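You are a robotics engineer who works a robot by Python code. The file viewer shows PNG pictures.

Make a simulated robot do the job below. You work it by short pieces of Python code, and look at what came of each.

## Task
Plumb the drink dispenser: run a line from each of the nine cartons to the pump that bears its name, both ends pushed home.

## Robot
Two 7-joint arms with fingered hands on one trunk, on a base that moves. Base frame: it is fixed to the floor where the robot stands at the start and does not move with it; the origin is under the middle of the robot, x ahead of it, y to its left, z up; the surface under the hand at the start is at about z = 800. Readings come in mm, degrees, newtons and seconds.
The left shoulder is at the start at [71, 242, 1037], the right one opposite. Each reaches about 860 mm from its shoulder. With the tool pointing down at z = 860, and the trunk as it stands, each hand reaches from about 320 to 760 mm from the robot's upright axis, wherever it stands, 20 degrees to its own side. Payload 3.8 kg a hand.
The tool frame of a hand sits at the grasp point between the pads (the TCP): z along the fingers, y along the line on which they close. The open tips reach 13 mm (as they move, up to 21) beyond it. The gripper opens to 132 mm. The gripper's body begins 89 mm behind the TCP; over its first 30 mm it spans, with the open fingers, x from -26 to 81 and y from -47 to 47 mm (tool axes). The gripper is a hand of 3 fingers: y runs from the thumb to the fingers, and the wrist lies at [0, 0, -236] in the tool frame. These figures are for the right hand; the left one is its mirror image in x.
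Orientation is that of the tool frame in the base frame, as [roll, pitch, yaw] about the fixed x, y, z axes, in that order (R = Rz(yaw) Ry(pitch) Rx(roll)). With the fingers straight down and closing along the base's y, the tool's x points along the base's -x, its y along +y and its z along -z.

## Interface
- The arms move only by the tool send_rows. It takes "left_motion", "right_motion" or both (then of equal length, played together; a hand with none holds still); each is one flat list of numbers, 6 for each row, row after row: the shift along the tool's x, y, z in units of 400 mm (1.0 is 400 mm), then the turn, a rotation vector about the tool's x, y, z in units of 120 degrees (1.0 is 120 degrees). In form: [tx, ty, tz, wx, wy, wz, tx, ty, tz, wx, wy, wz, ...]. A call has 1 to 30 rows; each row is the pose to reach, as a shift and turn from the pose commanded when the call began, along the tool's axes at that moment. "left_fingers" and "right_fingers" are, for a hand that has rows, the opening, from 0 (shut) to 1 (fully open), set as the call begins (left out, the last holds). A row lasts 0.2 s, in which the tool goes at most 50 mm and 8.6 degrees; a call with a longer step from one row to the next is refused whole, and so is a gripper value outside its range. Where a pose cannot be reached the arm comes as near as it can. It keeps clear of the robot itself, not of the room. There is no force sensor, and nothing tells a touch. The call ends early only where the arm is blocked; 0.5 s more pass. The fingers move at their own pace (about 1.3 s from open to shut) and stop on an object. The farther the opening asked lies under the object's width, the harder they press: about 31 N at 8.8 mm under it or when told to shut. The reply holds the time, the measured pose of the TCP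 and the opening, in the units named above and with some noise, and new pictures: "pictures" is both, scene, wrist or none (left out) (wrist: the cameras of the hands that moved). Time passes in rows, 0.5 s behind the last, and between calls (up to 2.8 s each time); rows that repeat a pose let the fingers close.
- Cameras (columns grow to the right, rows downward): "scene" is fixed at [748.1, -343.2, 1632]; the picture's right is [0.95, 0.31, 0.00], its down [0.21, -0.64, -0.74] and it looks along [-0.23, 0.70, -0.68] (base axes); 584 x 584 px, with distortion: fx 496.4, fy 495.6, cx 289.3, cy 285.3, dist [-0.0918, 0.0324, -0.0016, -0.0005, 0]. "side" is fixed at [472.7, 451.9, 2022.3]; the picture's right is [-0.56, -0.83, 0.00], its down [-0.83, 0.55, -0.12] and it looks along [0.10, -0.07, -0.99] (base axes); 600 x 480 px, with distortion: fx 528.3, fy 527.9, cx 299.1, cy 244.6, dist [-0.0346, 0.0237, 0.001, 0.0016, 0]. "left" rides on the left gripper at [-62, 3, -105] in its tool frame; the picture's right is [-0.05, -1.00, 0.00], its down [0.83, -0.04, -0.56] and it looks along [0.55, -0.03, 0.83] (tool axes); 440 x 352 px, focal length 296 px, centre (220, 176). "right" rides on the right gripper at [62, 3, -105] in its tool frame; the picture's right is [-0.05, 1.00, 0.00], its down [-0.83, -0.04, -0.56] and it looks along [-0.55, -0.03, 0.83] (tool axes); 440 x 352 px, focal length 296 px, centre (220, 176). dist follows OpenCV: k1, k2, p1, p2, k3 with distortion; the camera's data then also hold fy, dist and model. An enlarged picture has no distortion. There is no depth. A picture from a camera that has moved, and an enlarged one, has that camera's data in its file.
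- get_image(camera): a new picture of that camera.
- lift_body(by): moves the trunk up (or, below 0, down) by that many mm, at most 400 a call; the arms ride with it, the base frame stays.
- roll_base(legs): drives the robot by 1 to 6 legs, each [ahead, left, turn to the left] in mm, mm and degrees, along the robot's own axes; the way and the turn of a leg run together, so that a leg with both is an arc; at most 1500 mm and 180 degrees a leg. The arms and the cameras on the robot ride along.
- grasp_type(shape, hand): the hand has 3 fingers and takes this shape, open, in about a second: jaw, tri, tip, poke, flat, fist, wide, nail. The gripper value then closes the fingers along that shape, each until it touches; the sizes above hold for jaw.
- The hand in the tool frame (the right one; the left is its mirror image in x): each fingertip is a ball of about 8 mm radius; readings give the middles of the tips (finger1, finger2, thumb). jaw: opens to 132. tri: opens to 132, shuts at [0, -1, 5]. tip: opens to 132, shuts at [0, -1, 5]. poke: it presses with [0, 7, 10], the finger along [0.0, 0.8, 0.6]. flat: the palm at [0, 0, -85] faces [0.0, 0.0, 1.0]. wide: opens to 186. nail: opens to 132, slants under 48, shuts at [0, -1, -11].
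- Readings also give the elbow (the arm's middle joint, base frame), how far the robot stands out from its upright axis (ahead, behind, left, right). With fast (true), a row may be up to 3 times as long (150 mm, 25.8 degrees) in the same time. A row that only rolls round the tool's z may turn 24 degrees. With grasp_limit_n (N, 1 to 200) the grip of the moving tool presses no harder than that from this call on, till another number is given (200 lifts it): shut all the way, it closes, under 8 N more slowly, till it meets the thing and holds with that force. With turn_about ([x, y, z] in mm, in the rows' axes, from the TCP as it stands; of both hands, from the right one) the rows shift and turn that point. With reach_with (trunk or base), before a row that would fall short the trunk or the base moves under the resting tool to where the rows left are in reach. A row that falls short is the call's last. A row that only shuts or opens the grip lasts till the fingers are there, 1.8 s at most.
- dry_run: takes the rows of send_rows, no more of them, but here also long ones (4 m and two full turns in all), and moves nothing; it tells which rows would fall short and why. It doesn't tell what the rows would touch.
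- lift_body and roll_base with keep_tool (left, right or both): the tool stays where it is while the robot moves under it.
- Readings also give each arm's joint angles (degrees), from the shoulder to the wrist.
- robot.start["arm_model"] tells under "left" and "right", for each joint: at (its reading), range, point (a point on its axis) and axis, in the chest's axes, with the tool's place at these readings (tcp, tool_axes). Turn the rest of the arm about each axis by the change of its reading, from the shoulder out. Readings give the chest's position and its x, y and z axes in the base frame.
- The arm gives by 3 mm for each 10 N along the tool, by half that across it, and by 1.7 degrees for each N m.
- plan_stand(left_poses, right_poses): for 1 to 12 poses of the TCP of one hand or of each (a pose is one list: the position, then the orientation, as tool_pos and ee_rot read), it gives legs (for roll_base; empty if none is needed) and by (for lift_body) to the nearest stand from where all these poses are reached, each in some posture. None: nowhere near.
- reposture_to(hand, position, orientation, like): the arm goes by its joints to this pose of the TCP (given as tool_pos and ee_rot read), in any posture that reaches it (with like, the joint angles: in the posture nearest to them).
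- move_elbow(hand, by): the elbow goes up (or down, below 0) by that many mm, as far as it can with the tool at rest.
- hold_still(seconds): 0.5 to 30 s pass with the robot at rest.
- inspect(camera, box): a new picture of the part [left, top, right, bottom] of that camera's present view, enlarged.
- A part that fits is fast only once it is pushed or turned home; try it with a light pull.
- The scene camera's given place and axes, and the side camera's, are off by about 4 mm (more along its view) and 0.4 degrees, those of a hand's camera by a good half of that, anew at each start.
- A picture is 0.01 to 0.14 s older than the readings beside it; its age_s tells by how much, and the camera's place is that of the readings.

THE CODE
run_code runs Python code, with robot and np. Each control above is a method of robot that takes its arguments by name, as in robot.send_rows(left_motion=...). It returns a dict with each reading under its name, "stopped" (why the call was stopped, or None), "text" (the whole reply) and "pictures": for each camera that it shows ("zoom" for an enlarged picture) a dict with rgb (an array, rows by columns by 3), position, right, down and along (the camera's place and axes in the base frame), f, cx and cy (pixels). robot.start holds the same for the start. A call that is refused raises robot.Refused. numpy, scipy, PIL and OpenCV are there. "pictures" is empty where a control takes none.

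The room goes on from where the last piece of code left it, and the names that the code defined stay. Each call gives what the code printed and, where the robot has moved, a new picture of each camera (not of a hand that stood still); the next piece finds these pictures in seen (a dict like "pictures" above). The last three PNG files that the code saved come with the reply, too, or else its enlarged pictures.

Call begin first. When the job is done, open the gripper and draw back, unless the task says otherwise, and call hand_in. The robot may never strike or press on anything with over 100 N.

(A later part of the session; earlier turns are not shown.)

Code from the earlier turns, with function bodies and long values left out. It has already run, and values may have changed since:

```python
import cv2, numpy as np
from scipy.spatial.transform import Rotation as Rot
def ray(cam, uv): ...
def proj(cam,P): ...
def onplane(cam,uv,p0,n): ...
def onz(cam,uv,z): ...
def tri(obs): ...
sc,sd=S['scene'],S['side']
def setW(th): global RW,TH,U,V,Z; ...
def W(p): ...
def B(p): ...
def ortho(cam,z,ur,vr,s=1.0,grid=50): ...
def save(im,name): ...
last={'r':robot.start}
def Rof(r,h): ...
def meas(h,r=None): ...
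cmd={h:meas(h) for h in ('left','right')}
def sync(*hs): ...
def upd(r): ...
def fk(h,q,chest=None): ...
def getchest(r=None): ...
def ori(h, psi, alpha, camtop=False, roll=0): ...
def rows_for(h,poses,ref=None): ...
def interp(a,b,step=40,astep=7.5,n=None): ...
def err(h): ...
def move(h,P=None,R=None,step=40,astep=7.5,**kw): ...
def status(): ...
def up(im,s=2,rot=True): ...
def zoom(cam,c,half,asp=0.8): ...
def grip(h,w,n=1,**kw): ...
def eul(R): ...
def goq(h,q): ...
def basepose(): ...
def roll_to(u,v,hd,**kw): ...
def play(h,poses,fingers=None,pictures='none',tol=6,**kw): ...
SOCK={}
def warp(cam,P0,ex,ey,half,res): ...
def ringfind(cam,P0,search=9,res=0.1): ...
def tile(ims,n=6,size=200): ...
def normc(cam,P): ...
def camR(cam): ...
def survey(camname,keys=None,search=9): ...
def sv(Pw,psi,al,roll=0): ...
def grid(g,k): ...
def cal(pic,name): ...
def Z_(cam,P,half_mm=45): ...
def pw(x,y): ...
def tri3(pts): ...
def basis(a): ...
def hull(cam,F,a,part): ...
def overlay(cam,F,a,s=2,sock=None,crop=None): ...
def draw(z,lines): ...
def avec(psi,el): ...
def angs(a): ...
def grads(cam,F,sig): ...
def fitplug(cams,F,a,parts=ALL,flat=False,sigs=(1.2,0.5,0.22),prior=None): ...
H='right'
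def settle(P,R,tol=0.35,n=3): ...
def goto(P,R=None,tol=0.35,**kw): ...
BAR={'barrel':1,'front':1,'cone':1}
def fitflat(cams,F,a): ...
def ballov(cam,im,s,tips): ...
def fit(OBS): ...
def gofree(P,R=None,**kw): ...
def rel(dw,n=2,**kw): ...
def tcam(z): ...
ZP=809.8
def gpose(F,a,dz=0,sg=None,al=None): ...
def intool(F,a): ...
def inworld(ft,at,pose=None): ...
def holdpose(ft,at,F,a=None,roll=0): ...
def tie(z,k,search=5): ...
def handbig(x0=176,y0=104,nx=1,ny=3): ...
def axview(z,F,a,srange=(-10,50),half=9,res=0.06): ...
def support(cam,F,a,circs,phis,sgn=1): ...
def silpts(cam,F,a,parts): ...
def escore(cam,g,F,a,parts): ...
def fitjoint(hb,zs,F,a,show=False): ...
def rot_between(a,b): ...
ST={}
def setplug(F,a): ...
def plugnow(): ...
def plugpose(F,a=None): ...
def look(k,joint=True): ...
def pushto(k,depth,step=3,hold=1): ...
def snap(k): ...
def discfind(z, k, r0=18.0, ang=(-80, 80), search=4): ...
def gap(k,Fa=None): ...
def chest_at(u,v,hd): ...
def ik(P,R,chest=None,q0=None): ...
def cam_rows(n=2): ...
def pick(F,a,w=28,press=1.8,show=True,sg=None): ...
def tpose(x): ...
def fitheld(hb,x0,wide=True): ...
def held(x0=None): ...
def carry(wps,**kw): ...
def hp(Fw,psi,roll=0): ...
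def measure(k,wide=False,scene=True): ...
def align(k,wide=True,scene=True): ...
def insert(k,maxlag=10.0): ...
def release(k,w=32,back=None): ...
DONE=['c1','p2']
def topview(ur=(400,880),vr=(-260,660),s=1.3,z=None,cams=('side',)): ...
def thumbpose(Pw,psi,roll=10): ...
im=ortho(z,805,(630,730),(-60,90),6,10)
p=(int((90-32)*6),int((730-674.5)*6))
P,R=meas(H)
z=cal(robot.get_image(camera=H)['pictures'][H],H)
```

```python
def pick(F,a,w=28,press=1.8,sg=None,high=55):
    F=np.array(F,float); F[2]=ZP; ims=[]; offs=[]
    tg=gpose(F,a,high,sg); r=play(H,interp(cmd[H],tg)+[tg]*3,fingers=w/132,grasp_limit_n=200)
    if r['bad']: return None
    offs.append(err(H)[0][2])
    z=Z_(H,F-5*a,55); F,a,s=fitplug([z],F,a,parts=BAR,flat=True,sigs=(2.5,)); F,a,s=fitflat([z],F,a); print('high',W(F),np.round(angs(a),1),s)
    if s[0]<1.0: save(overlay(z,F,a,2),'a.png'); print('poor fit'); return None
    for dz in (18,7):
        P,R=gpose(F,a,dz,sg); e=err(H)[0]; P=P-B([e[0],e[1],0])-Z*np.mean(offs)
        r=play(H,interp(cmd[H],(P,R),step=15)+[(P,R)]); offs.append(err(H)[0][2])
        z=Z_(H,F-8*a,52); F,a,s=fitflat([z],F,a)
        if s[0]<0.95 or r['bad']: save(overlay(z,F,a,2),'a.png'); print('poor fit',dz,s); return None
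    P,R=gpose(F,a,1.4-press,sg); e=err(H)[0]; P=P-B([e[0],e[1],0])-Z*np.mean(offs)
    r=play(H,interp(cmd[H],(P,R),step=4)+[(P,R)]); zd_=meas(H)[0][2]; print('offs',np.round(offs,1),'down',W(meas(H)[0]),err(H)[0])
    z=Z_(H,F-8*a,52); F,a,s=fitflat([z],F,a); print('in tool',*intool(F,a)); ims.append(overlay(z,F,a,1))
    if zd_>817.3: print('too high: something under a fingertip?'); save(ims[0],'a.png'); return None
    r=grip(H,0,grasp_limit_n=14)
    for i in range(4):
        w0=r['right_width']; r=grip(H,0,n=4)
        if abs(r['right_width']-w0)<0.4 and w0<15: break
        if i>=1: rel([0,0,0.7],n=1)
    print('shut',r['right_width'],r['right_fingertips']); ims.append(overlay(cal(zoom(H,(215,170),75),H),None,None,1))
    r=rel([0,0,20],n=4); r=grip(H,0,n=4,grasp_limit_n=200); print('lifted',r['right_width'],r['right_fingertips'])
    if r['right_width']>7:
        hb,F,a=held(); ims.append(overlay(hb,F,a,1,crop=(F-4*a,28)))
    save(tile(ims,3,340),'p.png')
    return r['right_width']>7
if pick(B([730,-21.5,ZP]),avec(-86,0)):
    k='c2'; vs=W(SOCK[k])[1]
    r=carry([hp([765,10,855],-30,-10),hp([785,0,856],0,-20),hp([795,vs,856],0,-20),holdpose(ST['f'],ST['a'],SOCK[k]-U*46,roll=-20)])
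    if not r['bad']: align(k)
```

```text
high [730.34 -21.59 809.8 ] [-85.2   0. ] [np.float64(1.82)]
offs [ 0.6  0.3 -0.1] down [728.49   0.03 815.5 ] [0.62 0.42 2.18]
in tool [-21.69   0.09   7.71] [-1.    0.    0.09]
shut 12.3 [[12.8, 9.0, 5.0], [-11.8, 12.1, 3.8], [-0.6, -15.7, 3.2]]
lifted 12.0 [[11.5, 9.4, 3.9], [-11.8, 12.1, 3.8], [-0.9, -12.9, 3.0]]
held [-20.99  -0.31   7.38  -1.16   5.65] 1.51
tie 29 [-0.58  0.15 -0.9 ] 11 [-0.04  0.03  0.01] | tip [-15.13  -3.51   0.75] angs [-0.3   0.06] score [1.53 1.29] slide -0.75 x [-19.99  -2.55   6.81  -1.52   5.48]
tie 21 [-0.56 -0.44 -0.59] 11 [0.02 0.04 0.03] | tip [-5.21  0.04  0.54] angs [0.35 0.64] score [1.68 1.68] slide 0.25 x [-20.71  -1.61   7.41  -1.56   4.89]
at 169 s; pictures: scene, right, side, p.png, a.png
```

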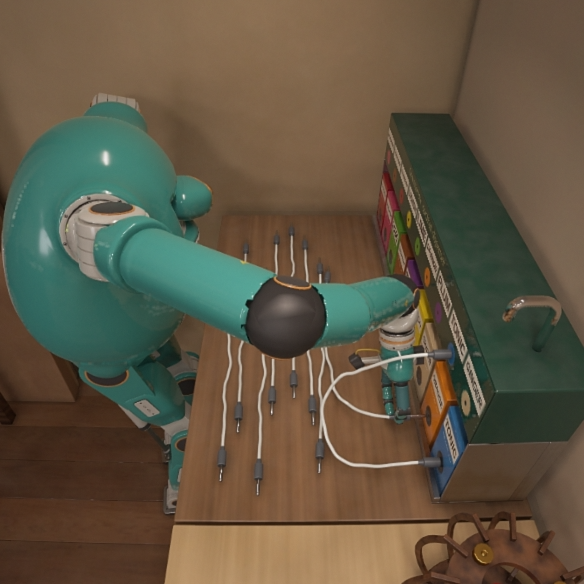

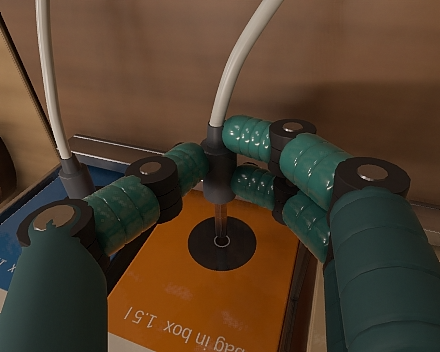

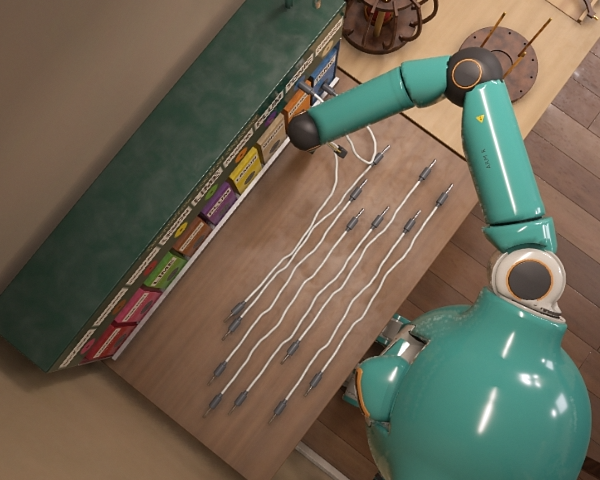

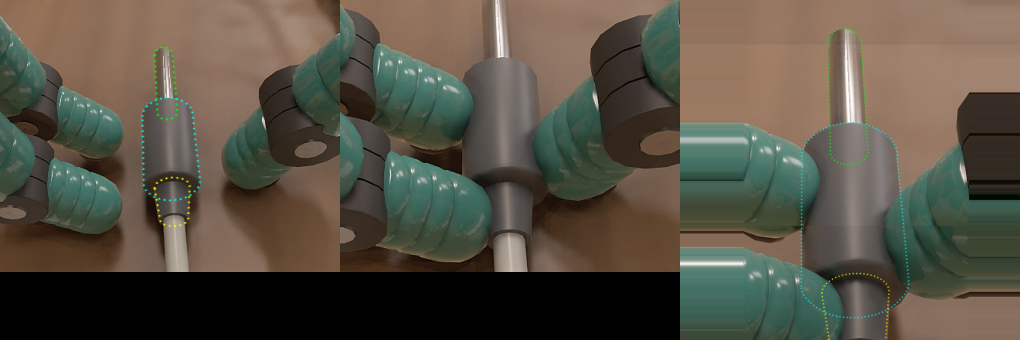

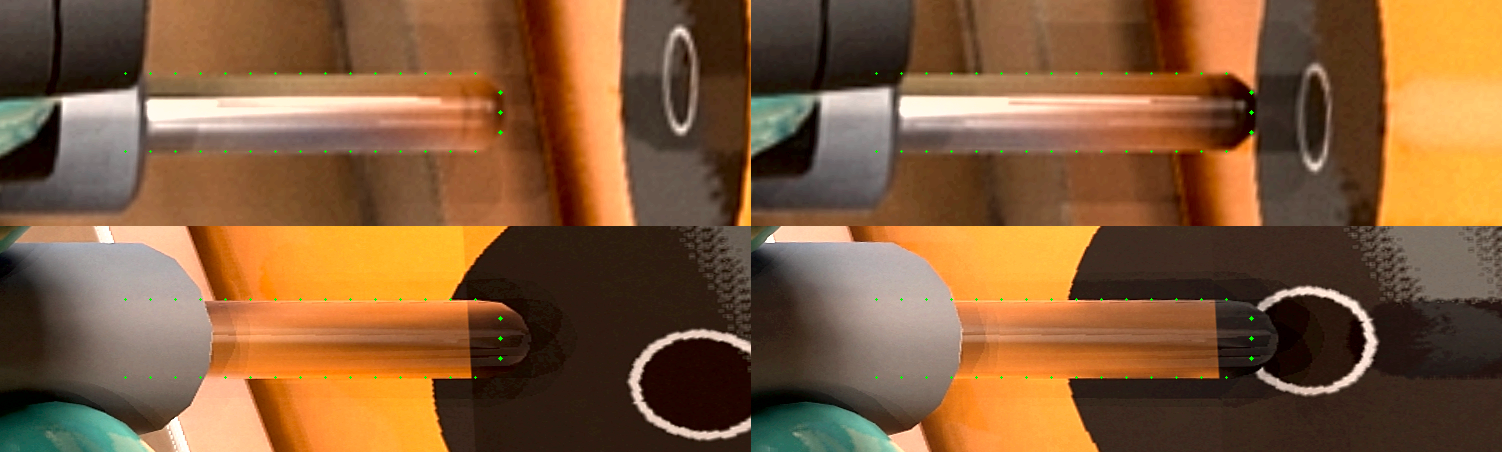

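```python
def release(k,w=32,side=0):
    r=grip(H,w); print('open',r['right_width'])
    P,R=cmd[H]; upv=-R[:,2]; upv=upv-U*(upv@U)
    if side: wps=[(P-U*6+upv*3,R),(P-U*14+upv*27,R),(P-U*40+upv*35+V*side,R)]
    else: wps=[(P-U*6+upv*3,R),(P-U*22+upv*35,R),(P-U*50+upv*60,R)]
    carry(wps,step=15)
    zs=Z_('scene',SOCK[k]-U*15,40); zd=Z_('side',SOCK[k]-U*15,40)
    save(tile([ST['z']]+[overlay(c,SOCK[k],U,3,crop=(SOCK[k]-15*U,36)) for c in (zs,zd)],3,340),'r.png'); DONE.append(k)
if insert('c2'):
    release('c2',side=70)
    carry([(B([700,60,1000]),ori(H,0,5)),(B([640,-20,1100]),ori(H,0,5)),(B([640,-220,1100]),ori(H,0,5))],step=45)
    save(topview(),'a.png')
```

```text
7 lag -0.7 11.9 | 22 lag 3.9 11.9 | 31 lag 3.6 12.0 | 31 gap 5.9 (2.1) lag 3.6 | 34 gap 3.2 (1.1) lag 5.6 | 37 gap 0.1 (-2.6) lag 4.9 | extra: gap -0.6 lag 4.9 | pull: gap -0.3 | open 33.7
at 183 s; pictures: scene, right, side, r.png, a.png
```

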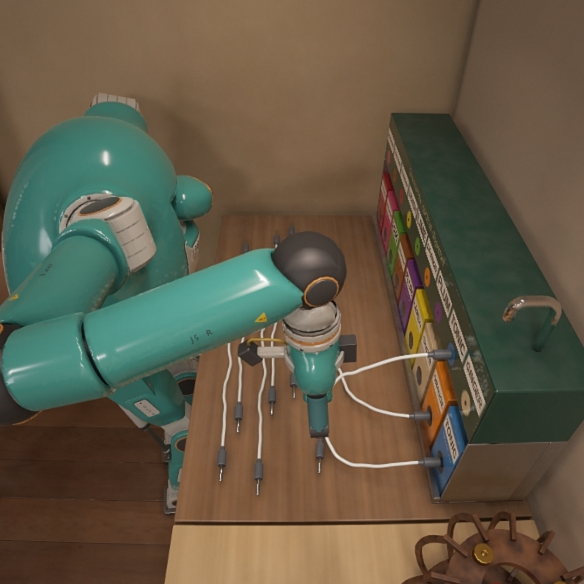

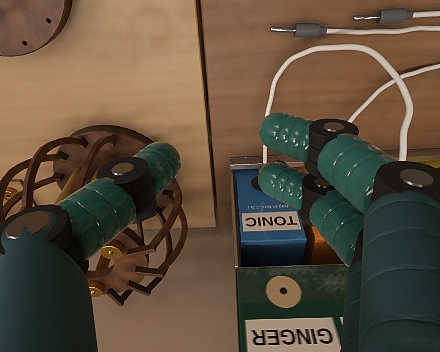

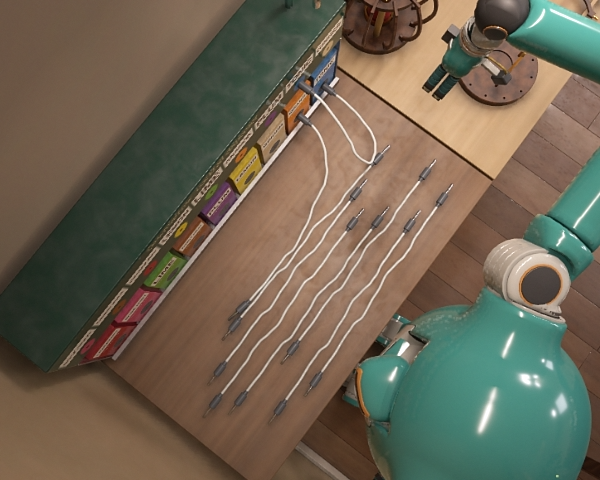

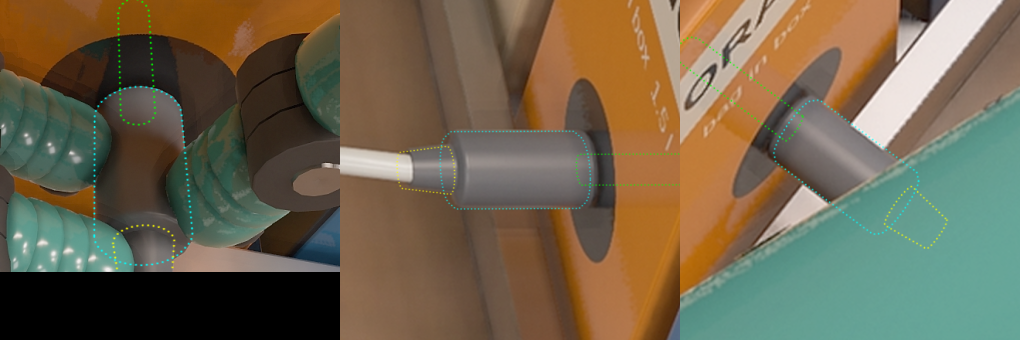

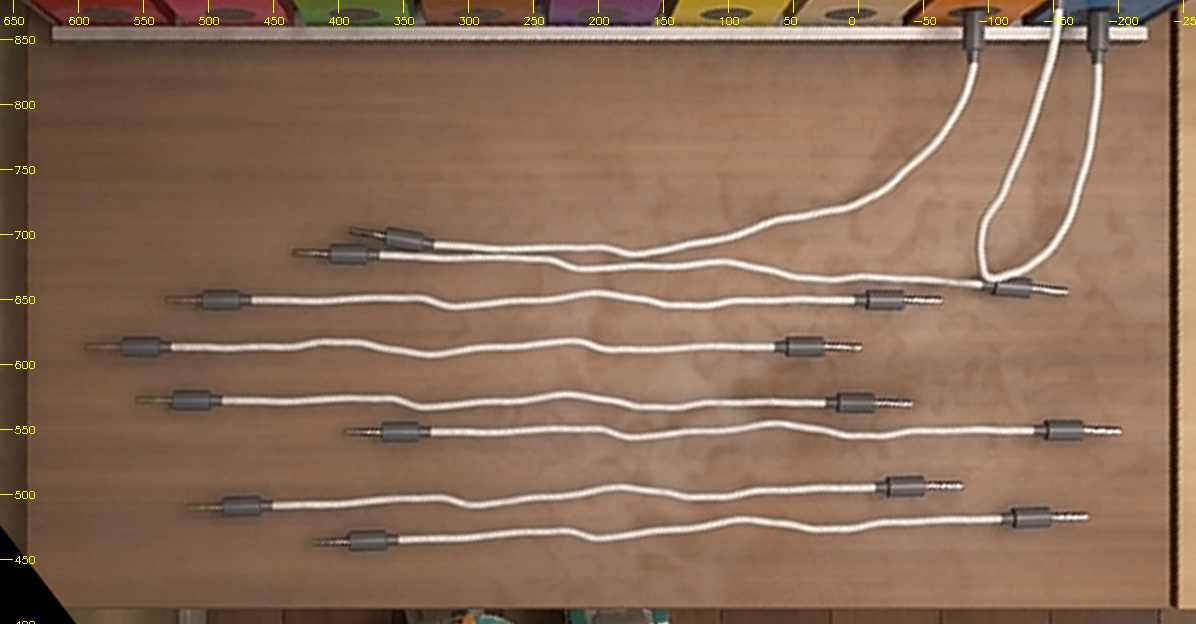

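```python
scc,sdc=cal(sc,'scene'),cal(sd,'side')
def curve3(pa,pb,ca=None,cb=None,n=200):
    ca=ca or scc; cb=cb or sdc
    def dens(p):
        p=np.array(p,float); L=np.r_[0,np.cumsum(np.linalg.norm(np.diff(p,axis=0),axis=1))]; t=np.linspace(0,L[-1],n); return np.stack([np.interp(t,L,p[:,0]),np.interp(t,L,p[:,1])],1)
    Bd=dens(pb); out=[]
    for i,p in enumerate(pa):
        rs=[tri([(ca,p),(cb,q)]) for q in Bd]; j=int(np.argmin([r[1][0]+abs(j/n-i/len(pa))*4 for j,r in enumerate(rs)])); out.append(np.r_[W(rs[j][0]),rs[j][1][0]])
    return np.array(out)
print(curve3([(419,462),(385,464),(355,466),(340,460),(329,443),(323,420),(326,393),(338,376),(365,366),(395,357),(428,354)],[(333,94),(355,113),(371,131),(376,150),(373,163),(362,158),(352,142),(330,114),(306,88)]))
def sweep(path,psi=-90,w=30,roll=10,zt=811.0,up=45):
    tp=lambda p,z:thumbpose([p[0],p[1],z],psi,roll)
    grip(H,w); carry([tp(path[0],850)]); e1=err(H)[0]; carry([tp(path[0],830)]); e=(e1+err(H)[0])/2
    off=lambda t:(t[0]-B(e),t[1])
    carry([off(tp(path[0],zt))],step=6); print('down',err(H)[0]-e)
    r=carry([off(tp(p,zt)) for p in path[1:]],step=8); print('end',err(H)[0]-e)
    rel([0,0,up],n=3)
carry([(B([640,-20,1100]),ori(H,0,5)),(B([690,70,950]),ori(H,-80,0))],step=45)
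sweep([(688,60),(712,90),(728,180),(736,310)])
carry([(B([700,150,1000]),ori(H,-40,0)),(B([640,-20,1100]),ori(H,0,5)),(B([640,-220,1100]),ori(H,0,5))],step=45)
save(topview(),'a.png')
```

```text
[[ 824.19 -165.16  852.65    0.26]
 [ 766.49 -163.35  844.24    0.29]
 [ 717.48 -158.35  828.85    0.45]
 [ 692.07 -144.06  823.97    0.2 ]
 [ 672.78 -122.45  845.57    0.02]
 [ 663.21  -85.72  862.16    0.07]
 [ 667.1   -66.61  918.32    0.44]
 [ 685.76  -56.91  954.06    0.03]
 [ 728.    -62.4   988.08    0.43]
 [ 772.4   -66.73 1016.22    0.12]
 [ 822.    -72.6  1030.1     0.37]]
down [-0.79 -0.24 -0.32]
end [ 0.21  0.61 -0.12]
at 205 s; pictures: scene, right, side, a.png
```

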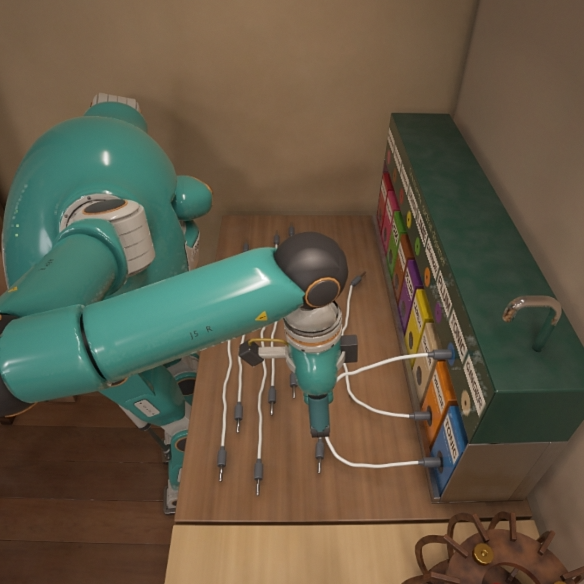

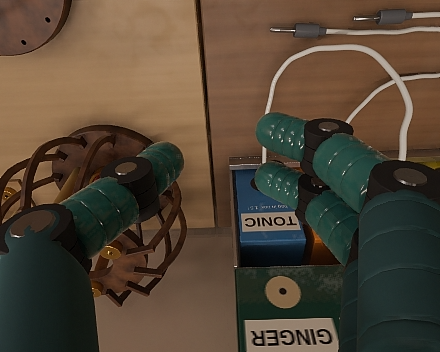

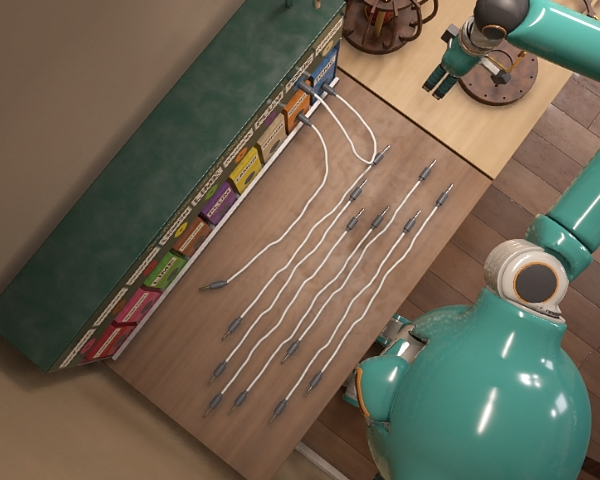

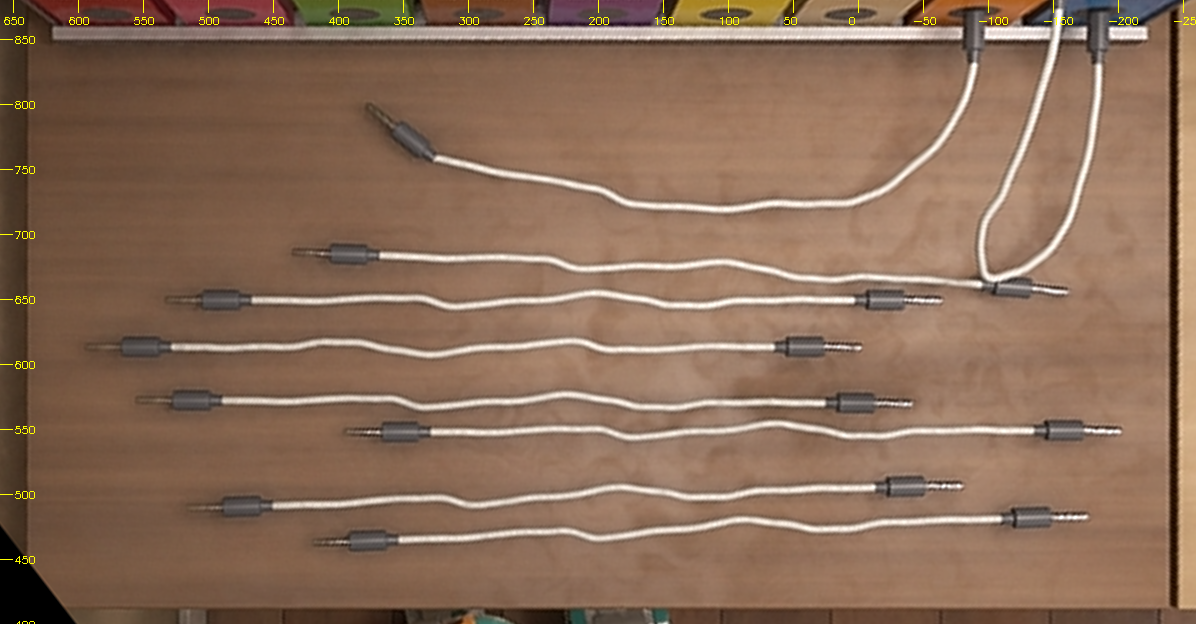

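```python
def hp(Fw,psi,roll=0,el=0): return holdpose(ST['f'],ST['a'],B(Fw),avec(psi,el),roll)
def check(wps):
    q=None
    for w in wps:
        q,e,d,el=ik(*w,None,q); print('   ik',q.round(0),round(e,1),round(d),el.round(0))
carry([(B([640,-20,1100]),ori(H,0,5)),(B([680,300,950]),ori(H,70,5))],step=45)
if pick(B([685,407,ZP]),avec(89,0)):
    wps=[hp([700,470,870],85,el=10),hp([725,560,1000],80,el=35)]; check(wps)
    r=carry(wps,step=20); status()
    save(topview(),'a.png')
```

```text
high [686.69 407.23 809.8 ] [87.9  0. ] [np.float64(1.62)]
offs [1.3 0.7 0.3] down [687.16 385.93 815.5 ] [ 0.56 -0.05  2.66]
in tool [-20.     0.49   7.53] [-1.    0.    0.09]
shut 10.1 [[12.5, 11.2, 5.1], [-11.8, 11.5, 4.7], [0.6, -13.3, 4.7]]
lifted 9.3 [[12.5, 11.2, 5.1], [-11.8, 11.5, 4.7], [-0.6, -12.1, 2.6]]
held [-20.69  -1.33   6.63  -3.82   4.97] 1.33
   ik [ 95.  21. -83.  78.  87. -64. -90.] 0.0 518 [ 653.   97. 1160.]
   ik [ 97.  23. -74.  80.  80. -50. -81.] 0.0 513 [ 655.   95. 1181.]
t 219.5 base [167.1, 305.8, 31.0] chest [158.6, 306.8, 1174.7] trunk [-471.0, 11.0] out [563.0, 280.0, 377.0, 311.0]
left W [ 81.51 531.35 327.6 ] rot [-177.9, 3.1, 3.3] w 10.5 q [-8.1, 5.2, 5.9, 15.2, -79.1, 4.0, -45.1] elbowW [143.57 498.05 858.6 ] err (array([ 0.98,  0.4 , -1.4 ]), np.float64(0.09999999999999958))
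right W [721.38 538.99 991.8 ] rot [-175.6, 39.4, -75.8] w 9.3 q [97.8, 23.1, -74.5, 80.4, 80.4, -49.3, -81.2] elbowW [ 653.87   95.45 1185.7 ] err (array([ 0.95, -1.12, -0.25]), np.float64(0.34086925643860294))
at 220 s; pictures: scene, right, side, p.png, a.png
```

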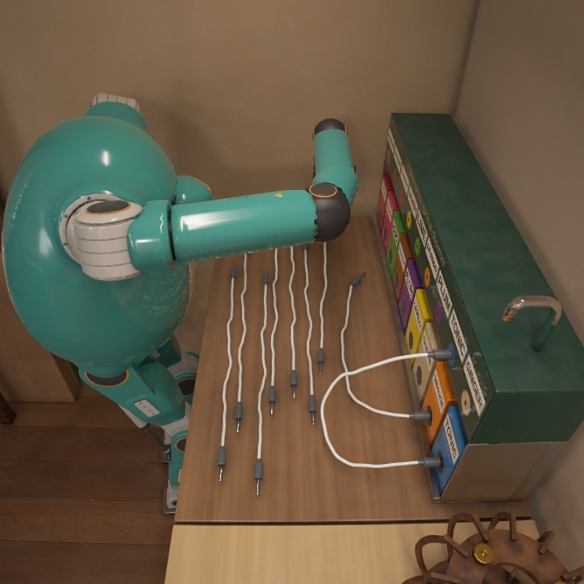

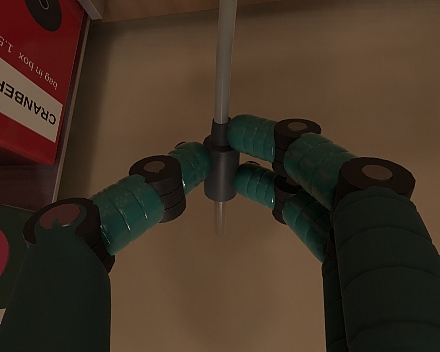

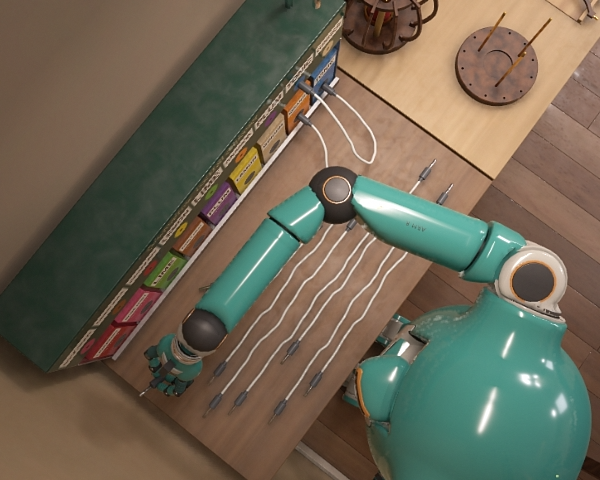

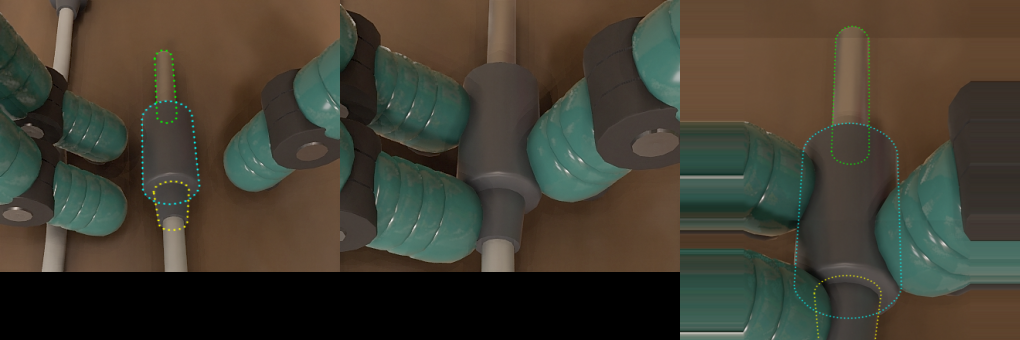

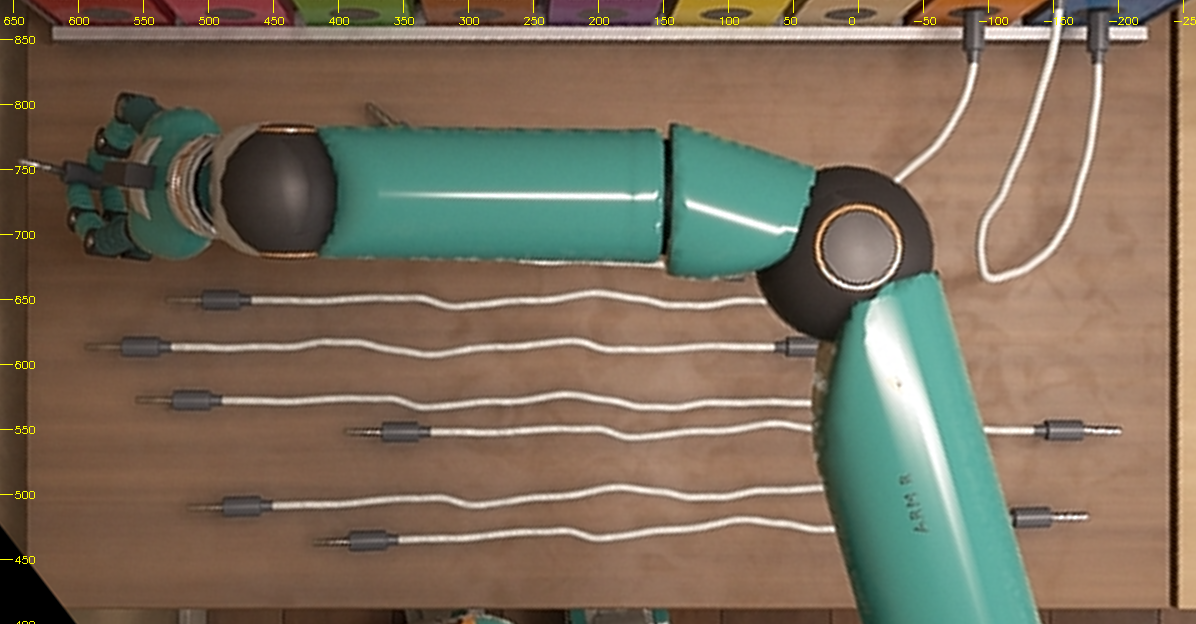

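```python
def pre(k,roll=0): return holdpose(ST['f'],ST['a'],SOCK[k]-U*46,roll=roll)
k='c3'
wps=[hp([760,420,1090],50,el=25),hp([785,250,1070],20,el=10),hp([790,110,970],5),hp([795,30,880],0),pre(k)]; check(wps)
r=carry(wps,step=22)
if not r['bad']: align(k)
```

```text
ik [109.  41. -74.  98.  83. -70. -47.] 0.0 453 [ 653.   18. 1275.]
   ik [109.  56. -77. 103.  94. -84. -31.] 0.0 434 [ 638.  -67. 1288.]
   ik [ 97.  71. -82. 107.  95. -79. -31.] 0.0 418 [ 609. -155. 1249.]
   ik [ 86.  77. -87. 107.  88. -68. -33.] 0.0 418 [ 584. -195. 1219.]
   ik [ 83.  76. -88. 101.  87. -65. -37.] 0.0 439 [ 587. -193. 1206.]
tie 28 [-0.53 -0.11 -0.71] 8 [-0.03  0.02  0.  ] | tip [-17.28  -0.68  -0.99] angs [-0.36 -0.01] score [1.24 1.21] slide 1.0 x [-18.36  -1.57   7.85  -4.07   4.9 ]
tie 22 [-0.68 -0.4  -0.84] 8 [-0.03  0.02  0.  ] | tip [-4.62  1.45  0.26] angs [0.26 0.15] score [1.57 1.31] slide 0.0 x [-19.3   -1.62   7.88  -3.84   4.85]
at 228 s; pictures: scene, right, side, a.png
```

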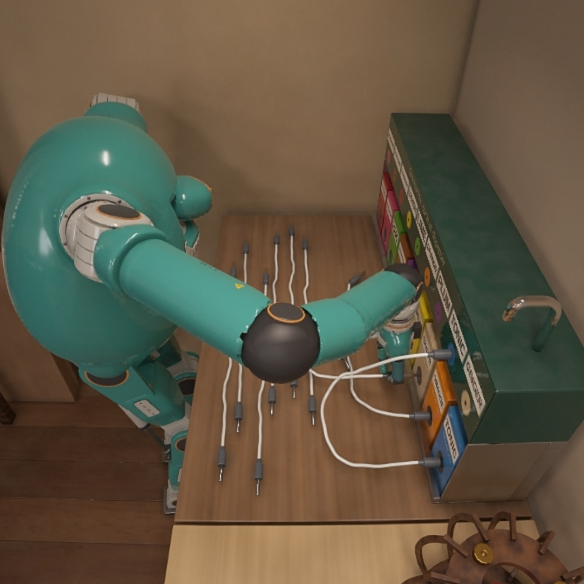

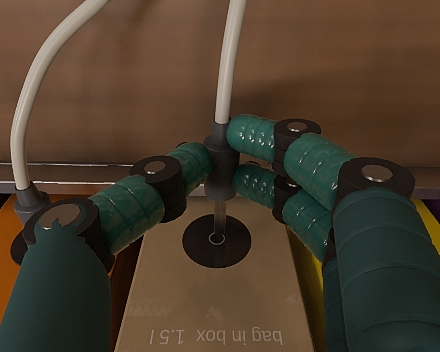

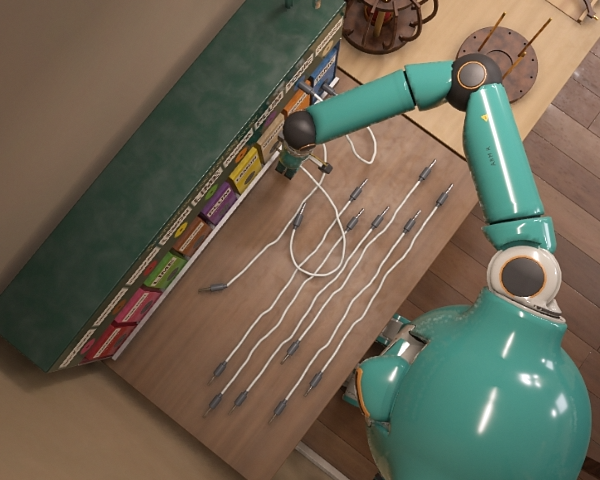

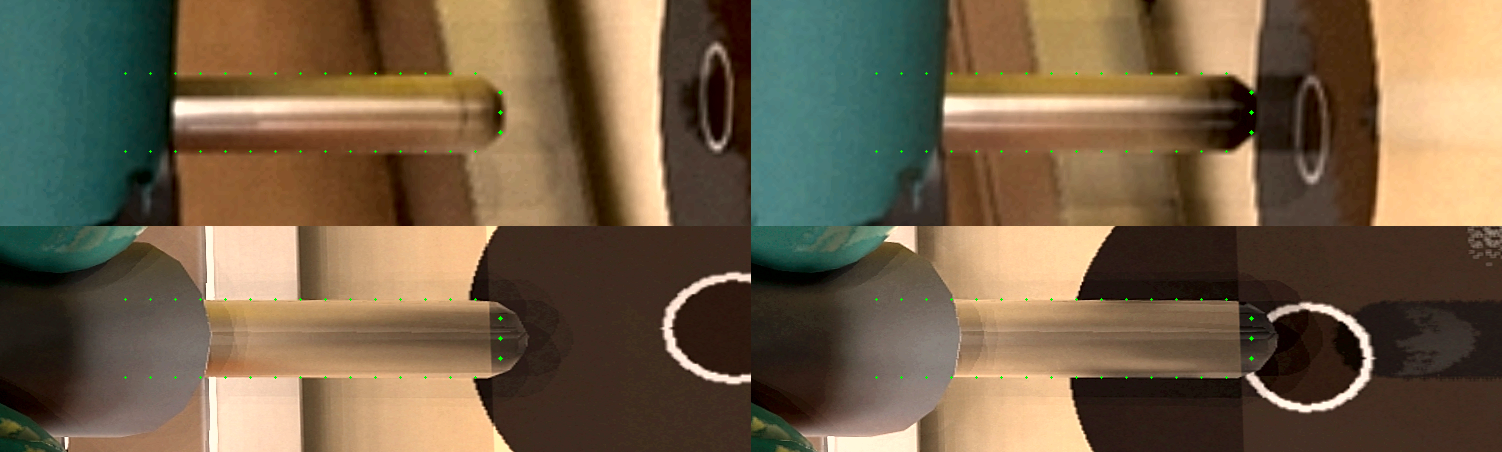

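```python
def refine(k,scene=True,n=4):
    for i in range(n):
        tg=plugpose(SOCK[k]-U*34.5); play(H,interp(cmd[H],tg,step=8)+[tg]*3)
        F,a,im=measure(k,False,scene); e=W(F+30*a-SOCK[k])
        if np.hypot(e[1],e[2])<0.7 and np.hypot(*angs(a))<1.2: return True,im
    return False,im
def align(k,wide=True,scene=True):
    F,a,im1=measure(k,wide,scene)
    ok,im2=refine(k,scene); save(np.hstack([im1,im2]),'a.png'); return ok
def insert(k,maxlag=10.0):
    e0=err(H)[0][0]; g=30
    for dpt in (7,22,31):
        r=pushto(k,dpt); lag=e0-err(H)[0][0]
        print(dpt,'lag',round(lag,1),r['right_width'],end=' | ')
        if r['bad'] or lag>(4.2 if dpt==7 else 8.5) or r['right_width']<6:
            print('ABORT'); save(tile(snap(k),2,500),'x.png'); return False
    gp=99
    while True:
        g,g0,z,s=gap(k); lag=e0-err(H)[0][0]; print(round(dpt,1),'gap',round(g,1),'lag',round(lag,1),end=' | ')
        if (g<0.7 and gp-g<0.4) or lag>maxlag or dpt>43: break
        gp=g; dpt+=min(3,max(1.3,g)); r=pushto(k,dpt,step=2)
        if r['bad']: break
    if g>=0.7 or r['bad']:
        print('NOT HOME'); pushto(k,30-g); save(overlay(z,SOCK[k]-U*g,U,1),'x.png'); return False
    pushto(k,30); pushto(k,28.5); g,g0,z,s=gap(k); print('pull: gap',round(g,1),end=' | '); pushto(k,30)
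    ST['z']=overlay(z,SOCK[k]-U*g,U,1)
    return g<0.7
def lookpose(v=-220):
    P=W(cmd[H][0])
    carry([(B([min(P[0],780),P[1],max(P[2],1100)]),ori(H,0,5)),(B([640,min(P[1],0),1110]),ori(H,0,5)),(B([640,v,1110]),ori(H,0,5))],step=45)
ok,im=refine('c3')
if ok and insert('c3'):
    release('c3'); lookpose(); save(topview(),'a.png')
```

```text
tie 17 [-0.39 -0.5  -0.48] 8 [ 0.05 -0.09 -0.05] | tip [-3.94  0.43  0.59] angs [0.12 0.51] score [1.5  1.39] slide -0.75 x [-19.44  -1.96   7.41  -3.98   4.5 ]
tie 22 [-1.09  0.78 -1.29] 8 [ 0.03 -0.02 -0.  ] | tip [-5.27 -1.03 -0.33] angs [-0.09 -0.28] score [1.53 1.4 ] slide -1.0 x [-20.64  -2.4    6.6   -3.89   4.49]
tie 20 [-0.64 -0.71 -0.77] 8 [ 0.05 -0.09 -0.05] | tip [-4.13  0.23  0.85] angs [-0.14 -0.31] score [1.57 1.34] slide 0.5 x [-18.23  -1.63   7.96  -3.94   5.11]
tie 21 [-0.83  0.09 -1.02] 8 [ 0.03 -0.02 -0.  ] | tip [-4.35 -0.94 -0.97] angs [-0.16  0.3 ] score [1.52 1.35] slide -0.25 x [-18.75  -2.11   7.29  -3.96   4.5 ]
at 232 s; pictures: scene, side, 566_zoom.png, 567_zoom.png, 568_zoom.png
```

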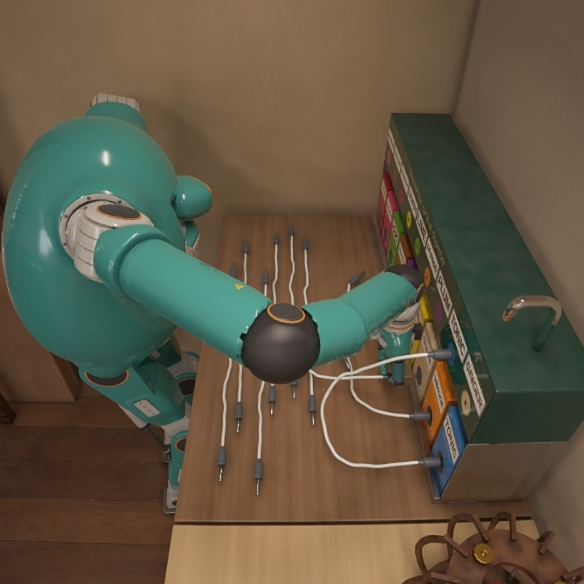

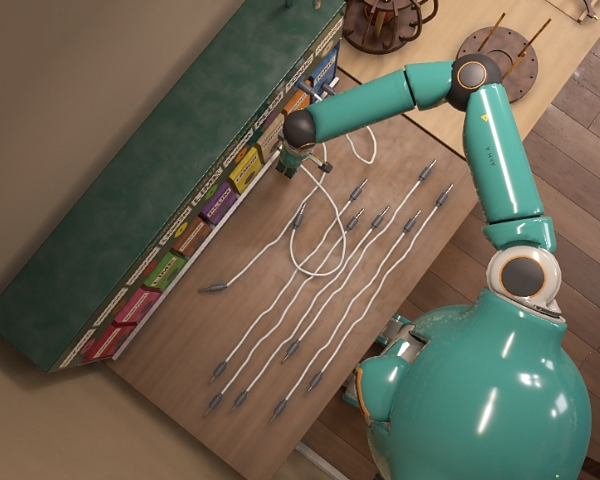

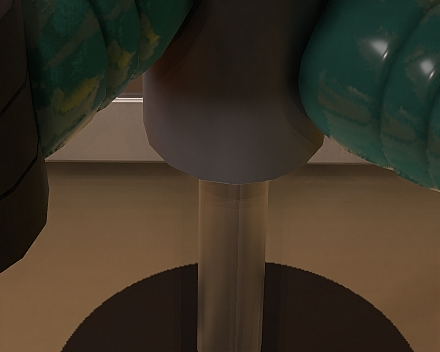

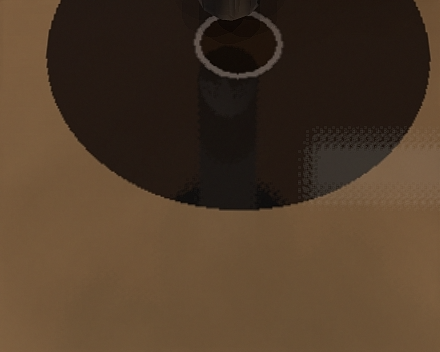

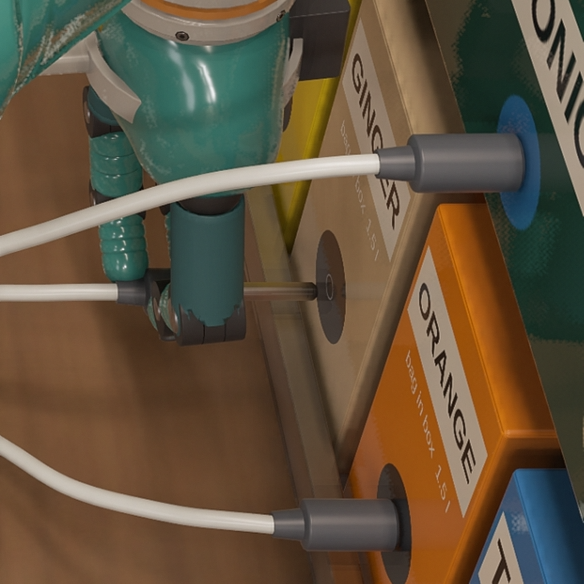

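```python
def align(k,wide=True,scene=True,first=True):
    hist=[]; ims=[]
    for i in range(5):
        F,a,im=measure(k,wide and i==0,scene); hist.append((ST['f'],ST['a'])); ims.append(im)
        use=hist if len(hist)<3 or not first else hist[1:]
        ST['f']=np.mean([h[0] for h in use],0); a_=np.mean([h[1] for h in use],0); ST['a']=a_/np.linalg.norm(a_)
        e=W(F+30*a-SOCK[k]); ok=i>=1 and np.hypot(e[1],e[2])<1.2 and np.hypot(*angs(a))<1.3
        if ok: break
        tg=plugpose(SOCK[k]-U*34.5); play(H,interp(cmd[H],tg,step=8)+[tg]*3)
    save(cv2.resize(np.hstack([ims[0],ims[-1]]),None,fx=0.7,fy=0.7,interpolation=cv2.INTER_AREA),'a.png'); return ok
if align('c3',False,first=False) and insert('c3'):
    release('c3'); lookpose(); save(topview(),'t.png')
```

```text
tie 21 [-0.83  0.09 -1.02] 8 [-0.03  0.02  0.  ] | tip [-4.21 -1.07 -1.1 ] angs [-0.37  0.55] score [1.52 1.34] slide 0.75 x [-18.88  -2.14   7.56  -4.17   4.25]
tie 23 [-0.88 -0.01 -1.07] 8 [-0.03  0.02  0.  ] | tip [-5.25  0.47 -0.51] angs [ 0.25 -0.12] score [1.52 1.32] slide 0.5 x [-19.04  -2.59   7.78  -4.15   4.32]
7 lag 0.4 9.4 | 22 lag 3.2 9.4 | 31 lag 4.0 8.7 | 31 gap 6.2 lag 4.0 | 34 gap 5.2 lag 6.6 | 37 gap 4.1 lag 7.5 | 40 gap 4.1 lag 10.8 | NOT HOME
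at 241 s; pictures: scene, right, side, a.png, x.png
```

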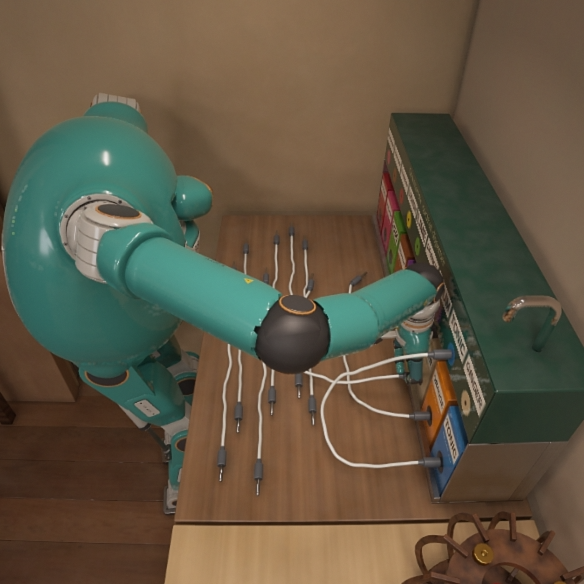

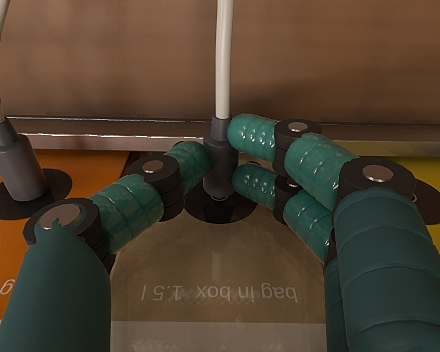

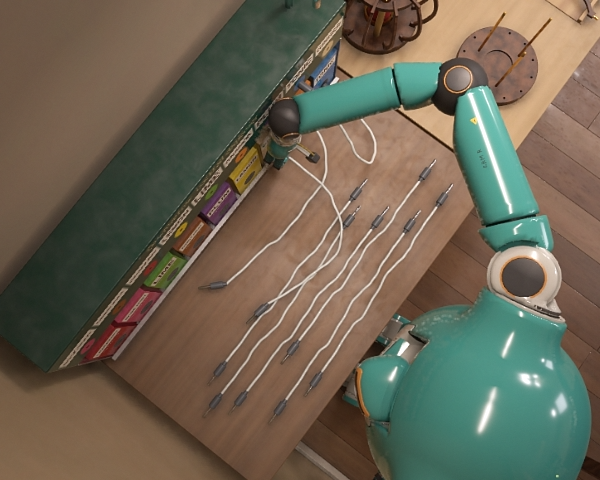

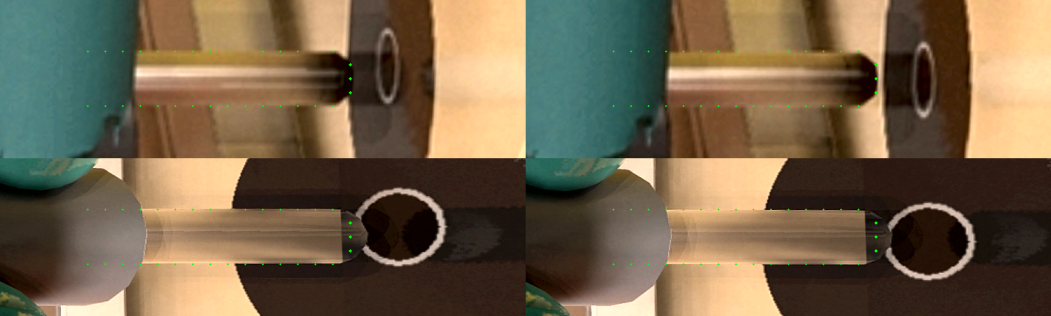

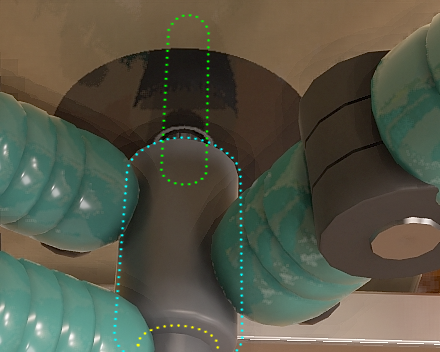

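```python
def sockview(k):
    # hand camera tied to the disc; returns the gap and the plug's pose in the readings' frame
    z=cal(zoom(H,(215,185),65),H)
    P_,s=discfind(z,k,18.95,(-75,75),5); d=P_-z['position']; d/=np.linalg.norm(d); sh=SOCK[k]-P_; sh-=d*(sh@d); z=dict(z,position=z['position']+sh)
    g=grads(z,SOCK[k],0.25); us=np.arange(-14,1.5,0.1); sco=[escore(z,g,SOCK[k]+U*u,U,{'front':1,'cone':0.5}) for u in us]
    gp=-us[int(np.argmax(sco))]
    return gp,SOCK[k]-U*gp-sh,z
def regrip(k,xw=-22.0):
    grip(H,27)
    for i in range(2):
        gp,F,z=sockview(k); f,a=intool(F,U); print('gap',round(gp,1),'in tool',f,a)
        d=meas(H)[1]@(f-np.array([xw,-0.5,6.6])); 
        if i==0: rel(W(d),n=3); play(H,cam_rows(2))
    r=grip(H,0,grasp_limit_n=14); r=grip(H,0,n=4); r=grip(H,0,n=4,grasp_limit_n=200); print(r['right_width'],r['right_fingertips'])
    gp,F,z=sockview(k); ST['m']=intool(F,U); print('gap',round(gp,1),'in tool',*ST['m']); setplug(SOCK[k]-U*gp,U)
    return gp,z
gp,F,z=sockview('c3'); print(gp,*intool(F,U),err(H))
gp,z2=regrip('c3'); save(tile([overlay(z,None,None,1),overlay(z2,SOCK['c3']-U*gp,U,1)],2,440),'a.png')
```

```text
4.100000000000035 [-17.6   -2.7    8.66] [-0.99 -0.07  0.08] (array([2.98, 0.69, 1.4 ]), np.float64(0.20004750237232966))
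gap 4.1 in tool [-18.59  -2.89   7.54] [-0.99 -0.07  0.08]
gap 3.7 in tool [-24.    -0.42   6.74] [-0.99 -0.07  0.08]
8.7 [[12.7, 11.9, 5.2], [-11.7, 13.6, 4.5], [0.0, -10.1, 2.7]]
gap 4.0 in tool [-23.64  -0.77   7.02] [-0.99 -0.08  0.08]
at 246 s; pictures: scene, right, side, a.png
```

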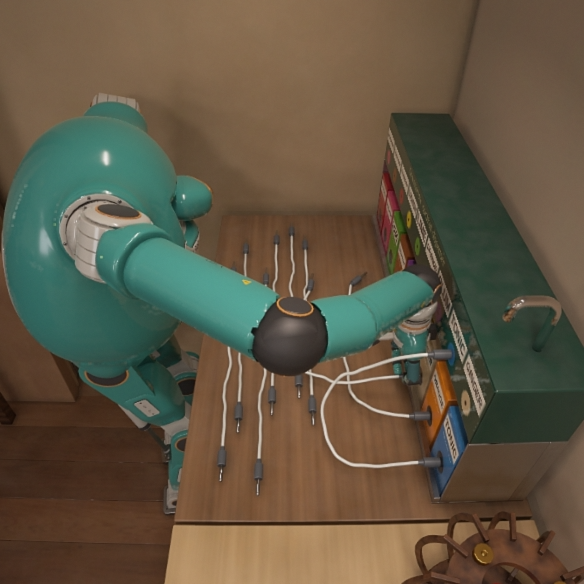

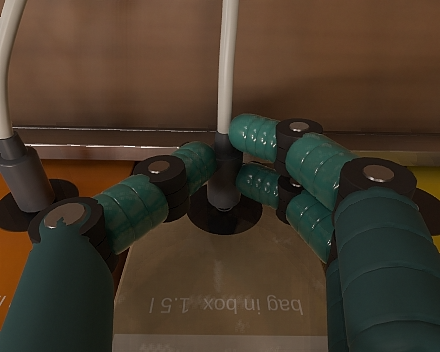

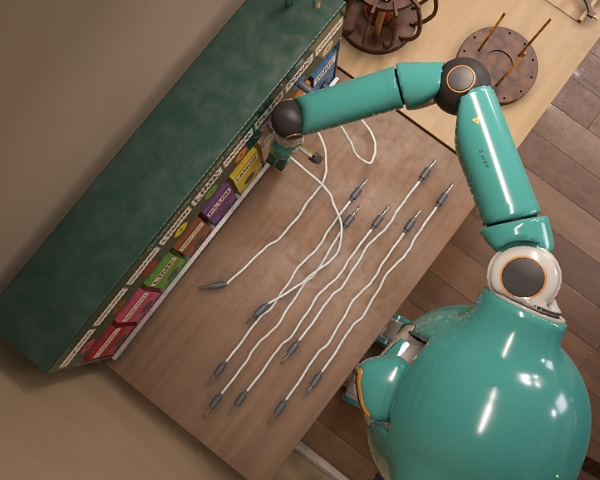

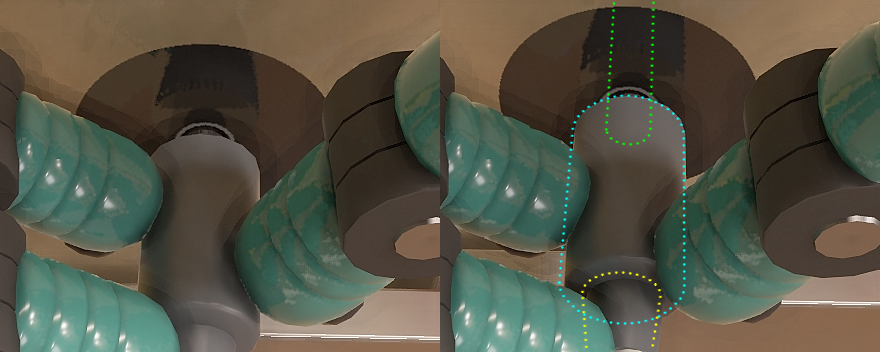

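```python
SG=21.5; AL=6.
def wristclear(k):
    P,R=plugpose(SOCK[k]); return (SOCK[k]-(P+R@np.array([0,0,-236])))@U
def regrip(k,xw=-22.0,pitch=8.):
    grip(H,27); gp,F,z=sockview(k); f,a=intool(F,U)
    P,R=cmd[H]; Fc=P+R@f; now=np.degrees(np.arcsin(a[2])); Rn=Rot.from_rotvec(-V*np.radians(pitch-now)).as_matrix()@R
    tg=(Fc-Rn@np.array([xw,-0.8,4.4+abs(xw)*np.sin(np.radians(pitch))]),Rn); play(H,interp(cmd[H],tg,n=3)+[tg]*2)
    gp,F,z=sockview(k); print('gap',round(gp,1),'in tool',*intool(F,U))
    r=grip(H,0,grasp_limit_n=14); r=grip(H,0,n=4); r=grip(H,0,n=4,grasp_limit_n=200); print(r['right_width'],r['right_fingertips'])
    gp,F,z=sockview(k); ST['m']=intool(F,U); print('gap',round(gp,1),'in tool',*ST['m']); setplug(SOCK[k]-U*gp,U); print('wrist',wristclear(k))
    return gp
def finish(k,dpt,e0,maxlag=9.0):
    gp=99; r=pushto(k,dpt)
    while True:
        g,_,z=sockview(k); lag=e0-err(H)[0][0]; print(round(dpt,1),'gap',round(g,1),'lag',round(lag,1),end=' | ')
        if (g<0.7 and gp-g<0.4) or lag>maxlag or dpt>42 or r['bad']: break
        gp=g; dpt+=min(2.5,max(1.3,g)); r=pushto(k,dpt,step=2)
    if g>=0.7 or r['bad']:
        print('NOT HOME'); pushto(k,31-g); save(overlay(z,SOCK[k]-U*g,U,1),'x.png'); return False
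    pushto(k,30.5); pushto(k,28.8); g,_,z=sockview(k); print('pull: gap',round(g,1),end=' | '); pushto(k,30.3)
    ST['z']=overlay(z,SOCK[k]-U*g,U,1)
    return g<0.7
def insert(k):
    e0=err(H)[0][0]; wc=wristclear(k); tight=k[0]=='c' and wc<43; print('wrist',round(wc,1),end=' | ')
    for dpt in (7,18,26):
        r=pushto(k,dpt); lag=e0-err(H)[0][0]
        print(dpt,'lag',round(lag,1),r['right_width'],end=' | ')
        if r['bad'] or lag>(4.2 if dpt==7 else 8.5) or r['right_width']<6:
            print('ABORT'); save(tile(snap(k),2,500),'x.png'); return False
    if tight or ST['x'][0]>-19.5:
        pushto(k,26-lag); gp=regrip(k); return finish(k,30-gp+4,err(H)[0][0])
    return finish(k,31,e0)
gp=regrip('c3')
if finish('c3',30-gp+4,err(H)[0][0]):
    release('c3'); lookpose(); save(topview(),'t.png')
```

```text
gap 4.1 in tool [-20.87  -2.03   6.42] [-0.99 -0.08  0.13]
11.4 [[12.7, 11.9, 5.2], [-11.6, 13.1, 5.1], [0.1, -11.8, 2.6]]
gap 3.9 in tool [-21.96  -1.46   5.87] [-0.99 -0.08  0.13]
wrist 54.914151319744555
30.1 gap 3.7 lag 3.4 | 32.6 gap 2.8 lag 5.4 | 35.1 gap -0.3 lag 3.1 | 36.4 gap -0.3 lag 4.4 | pull: gap -1.0 | open 32.1
at 263 s; pictures: scene, right, side, r.png, t.png
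```

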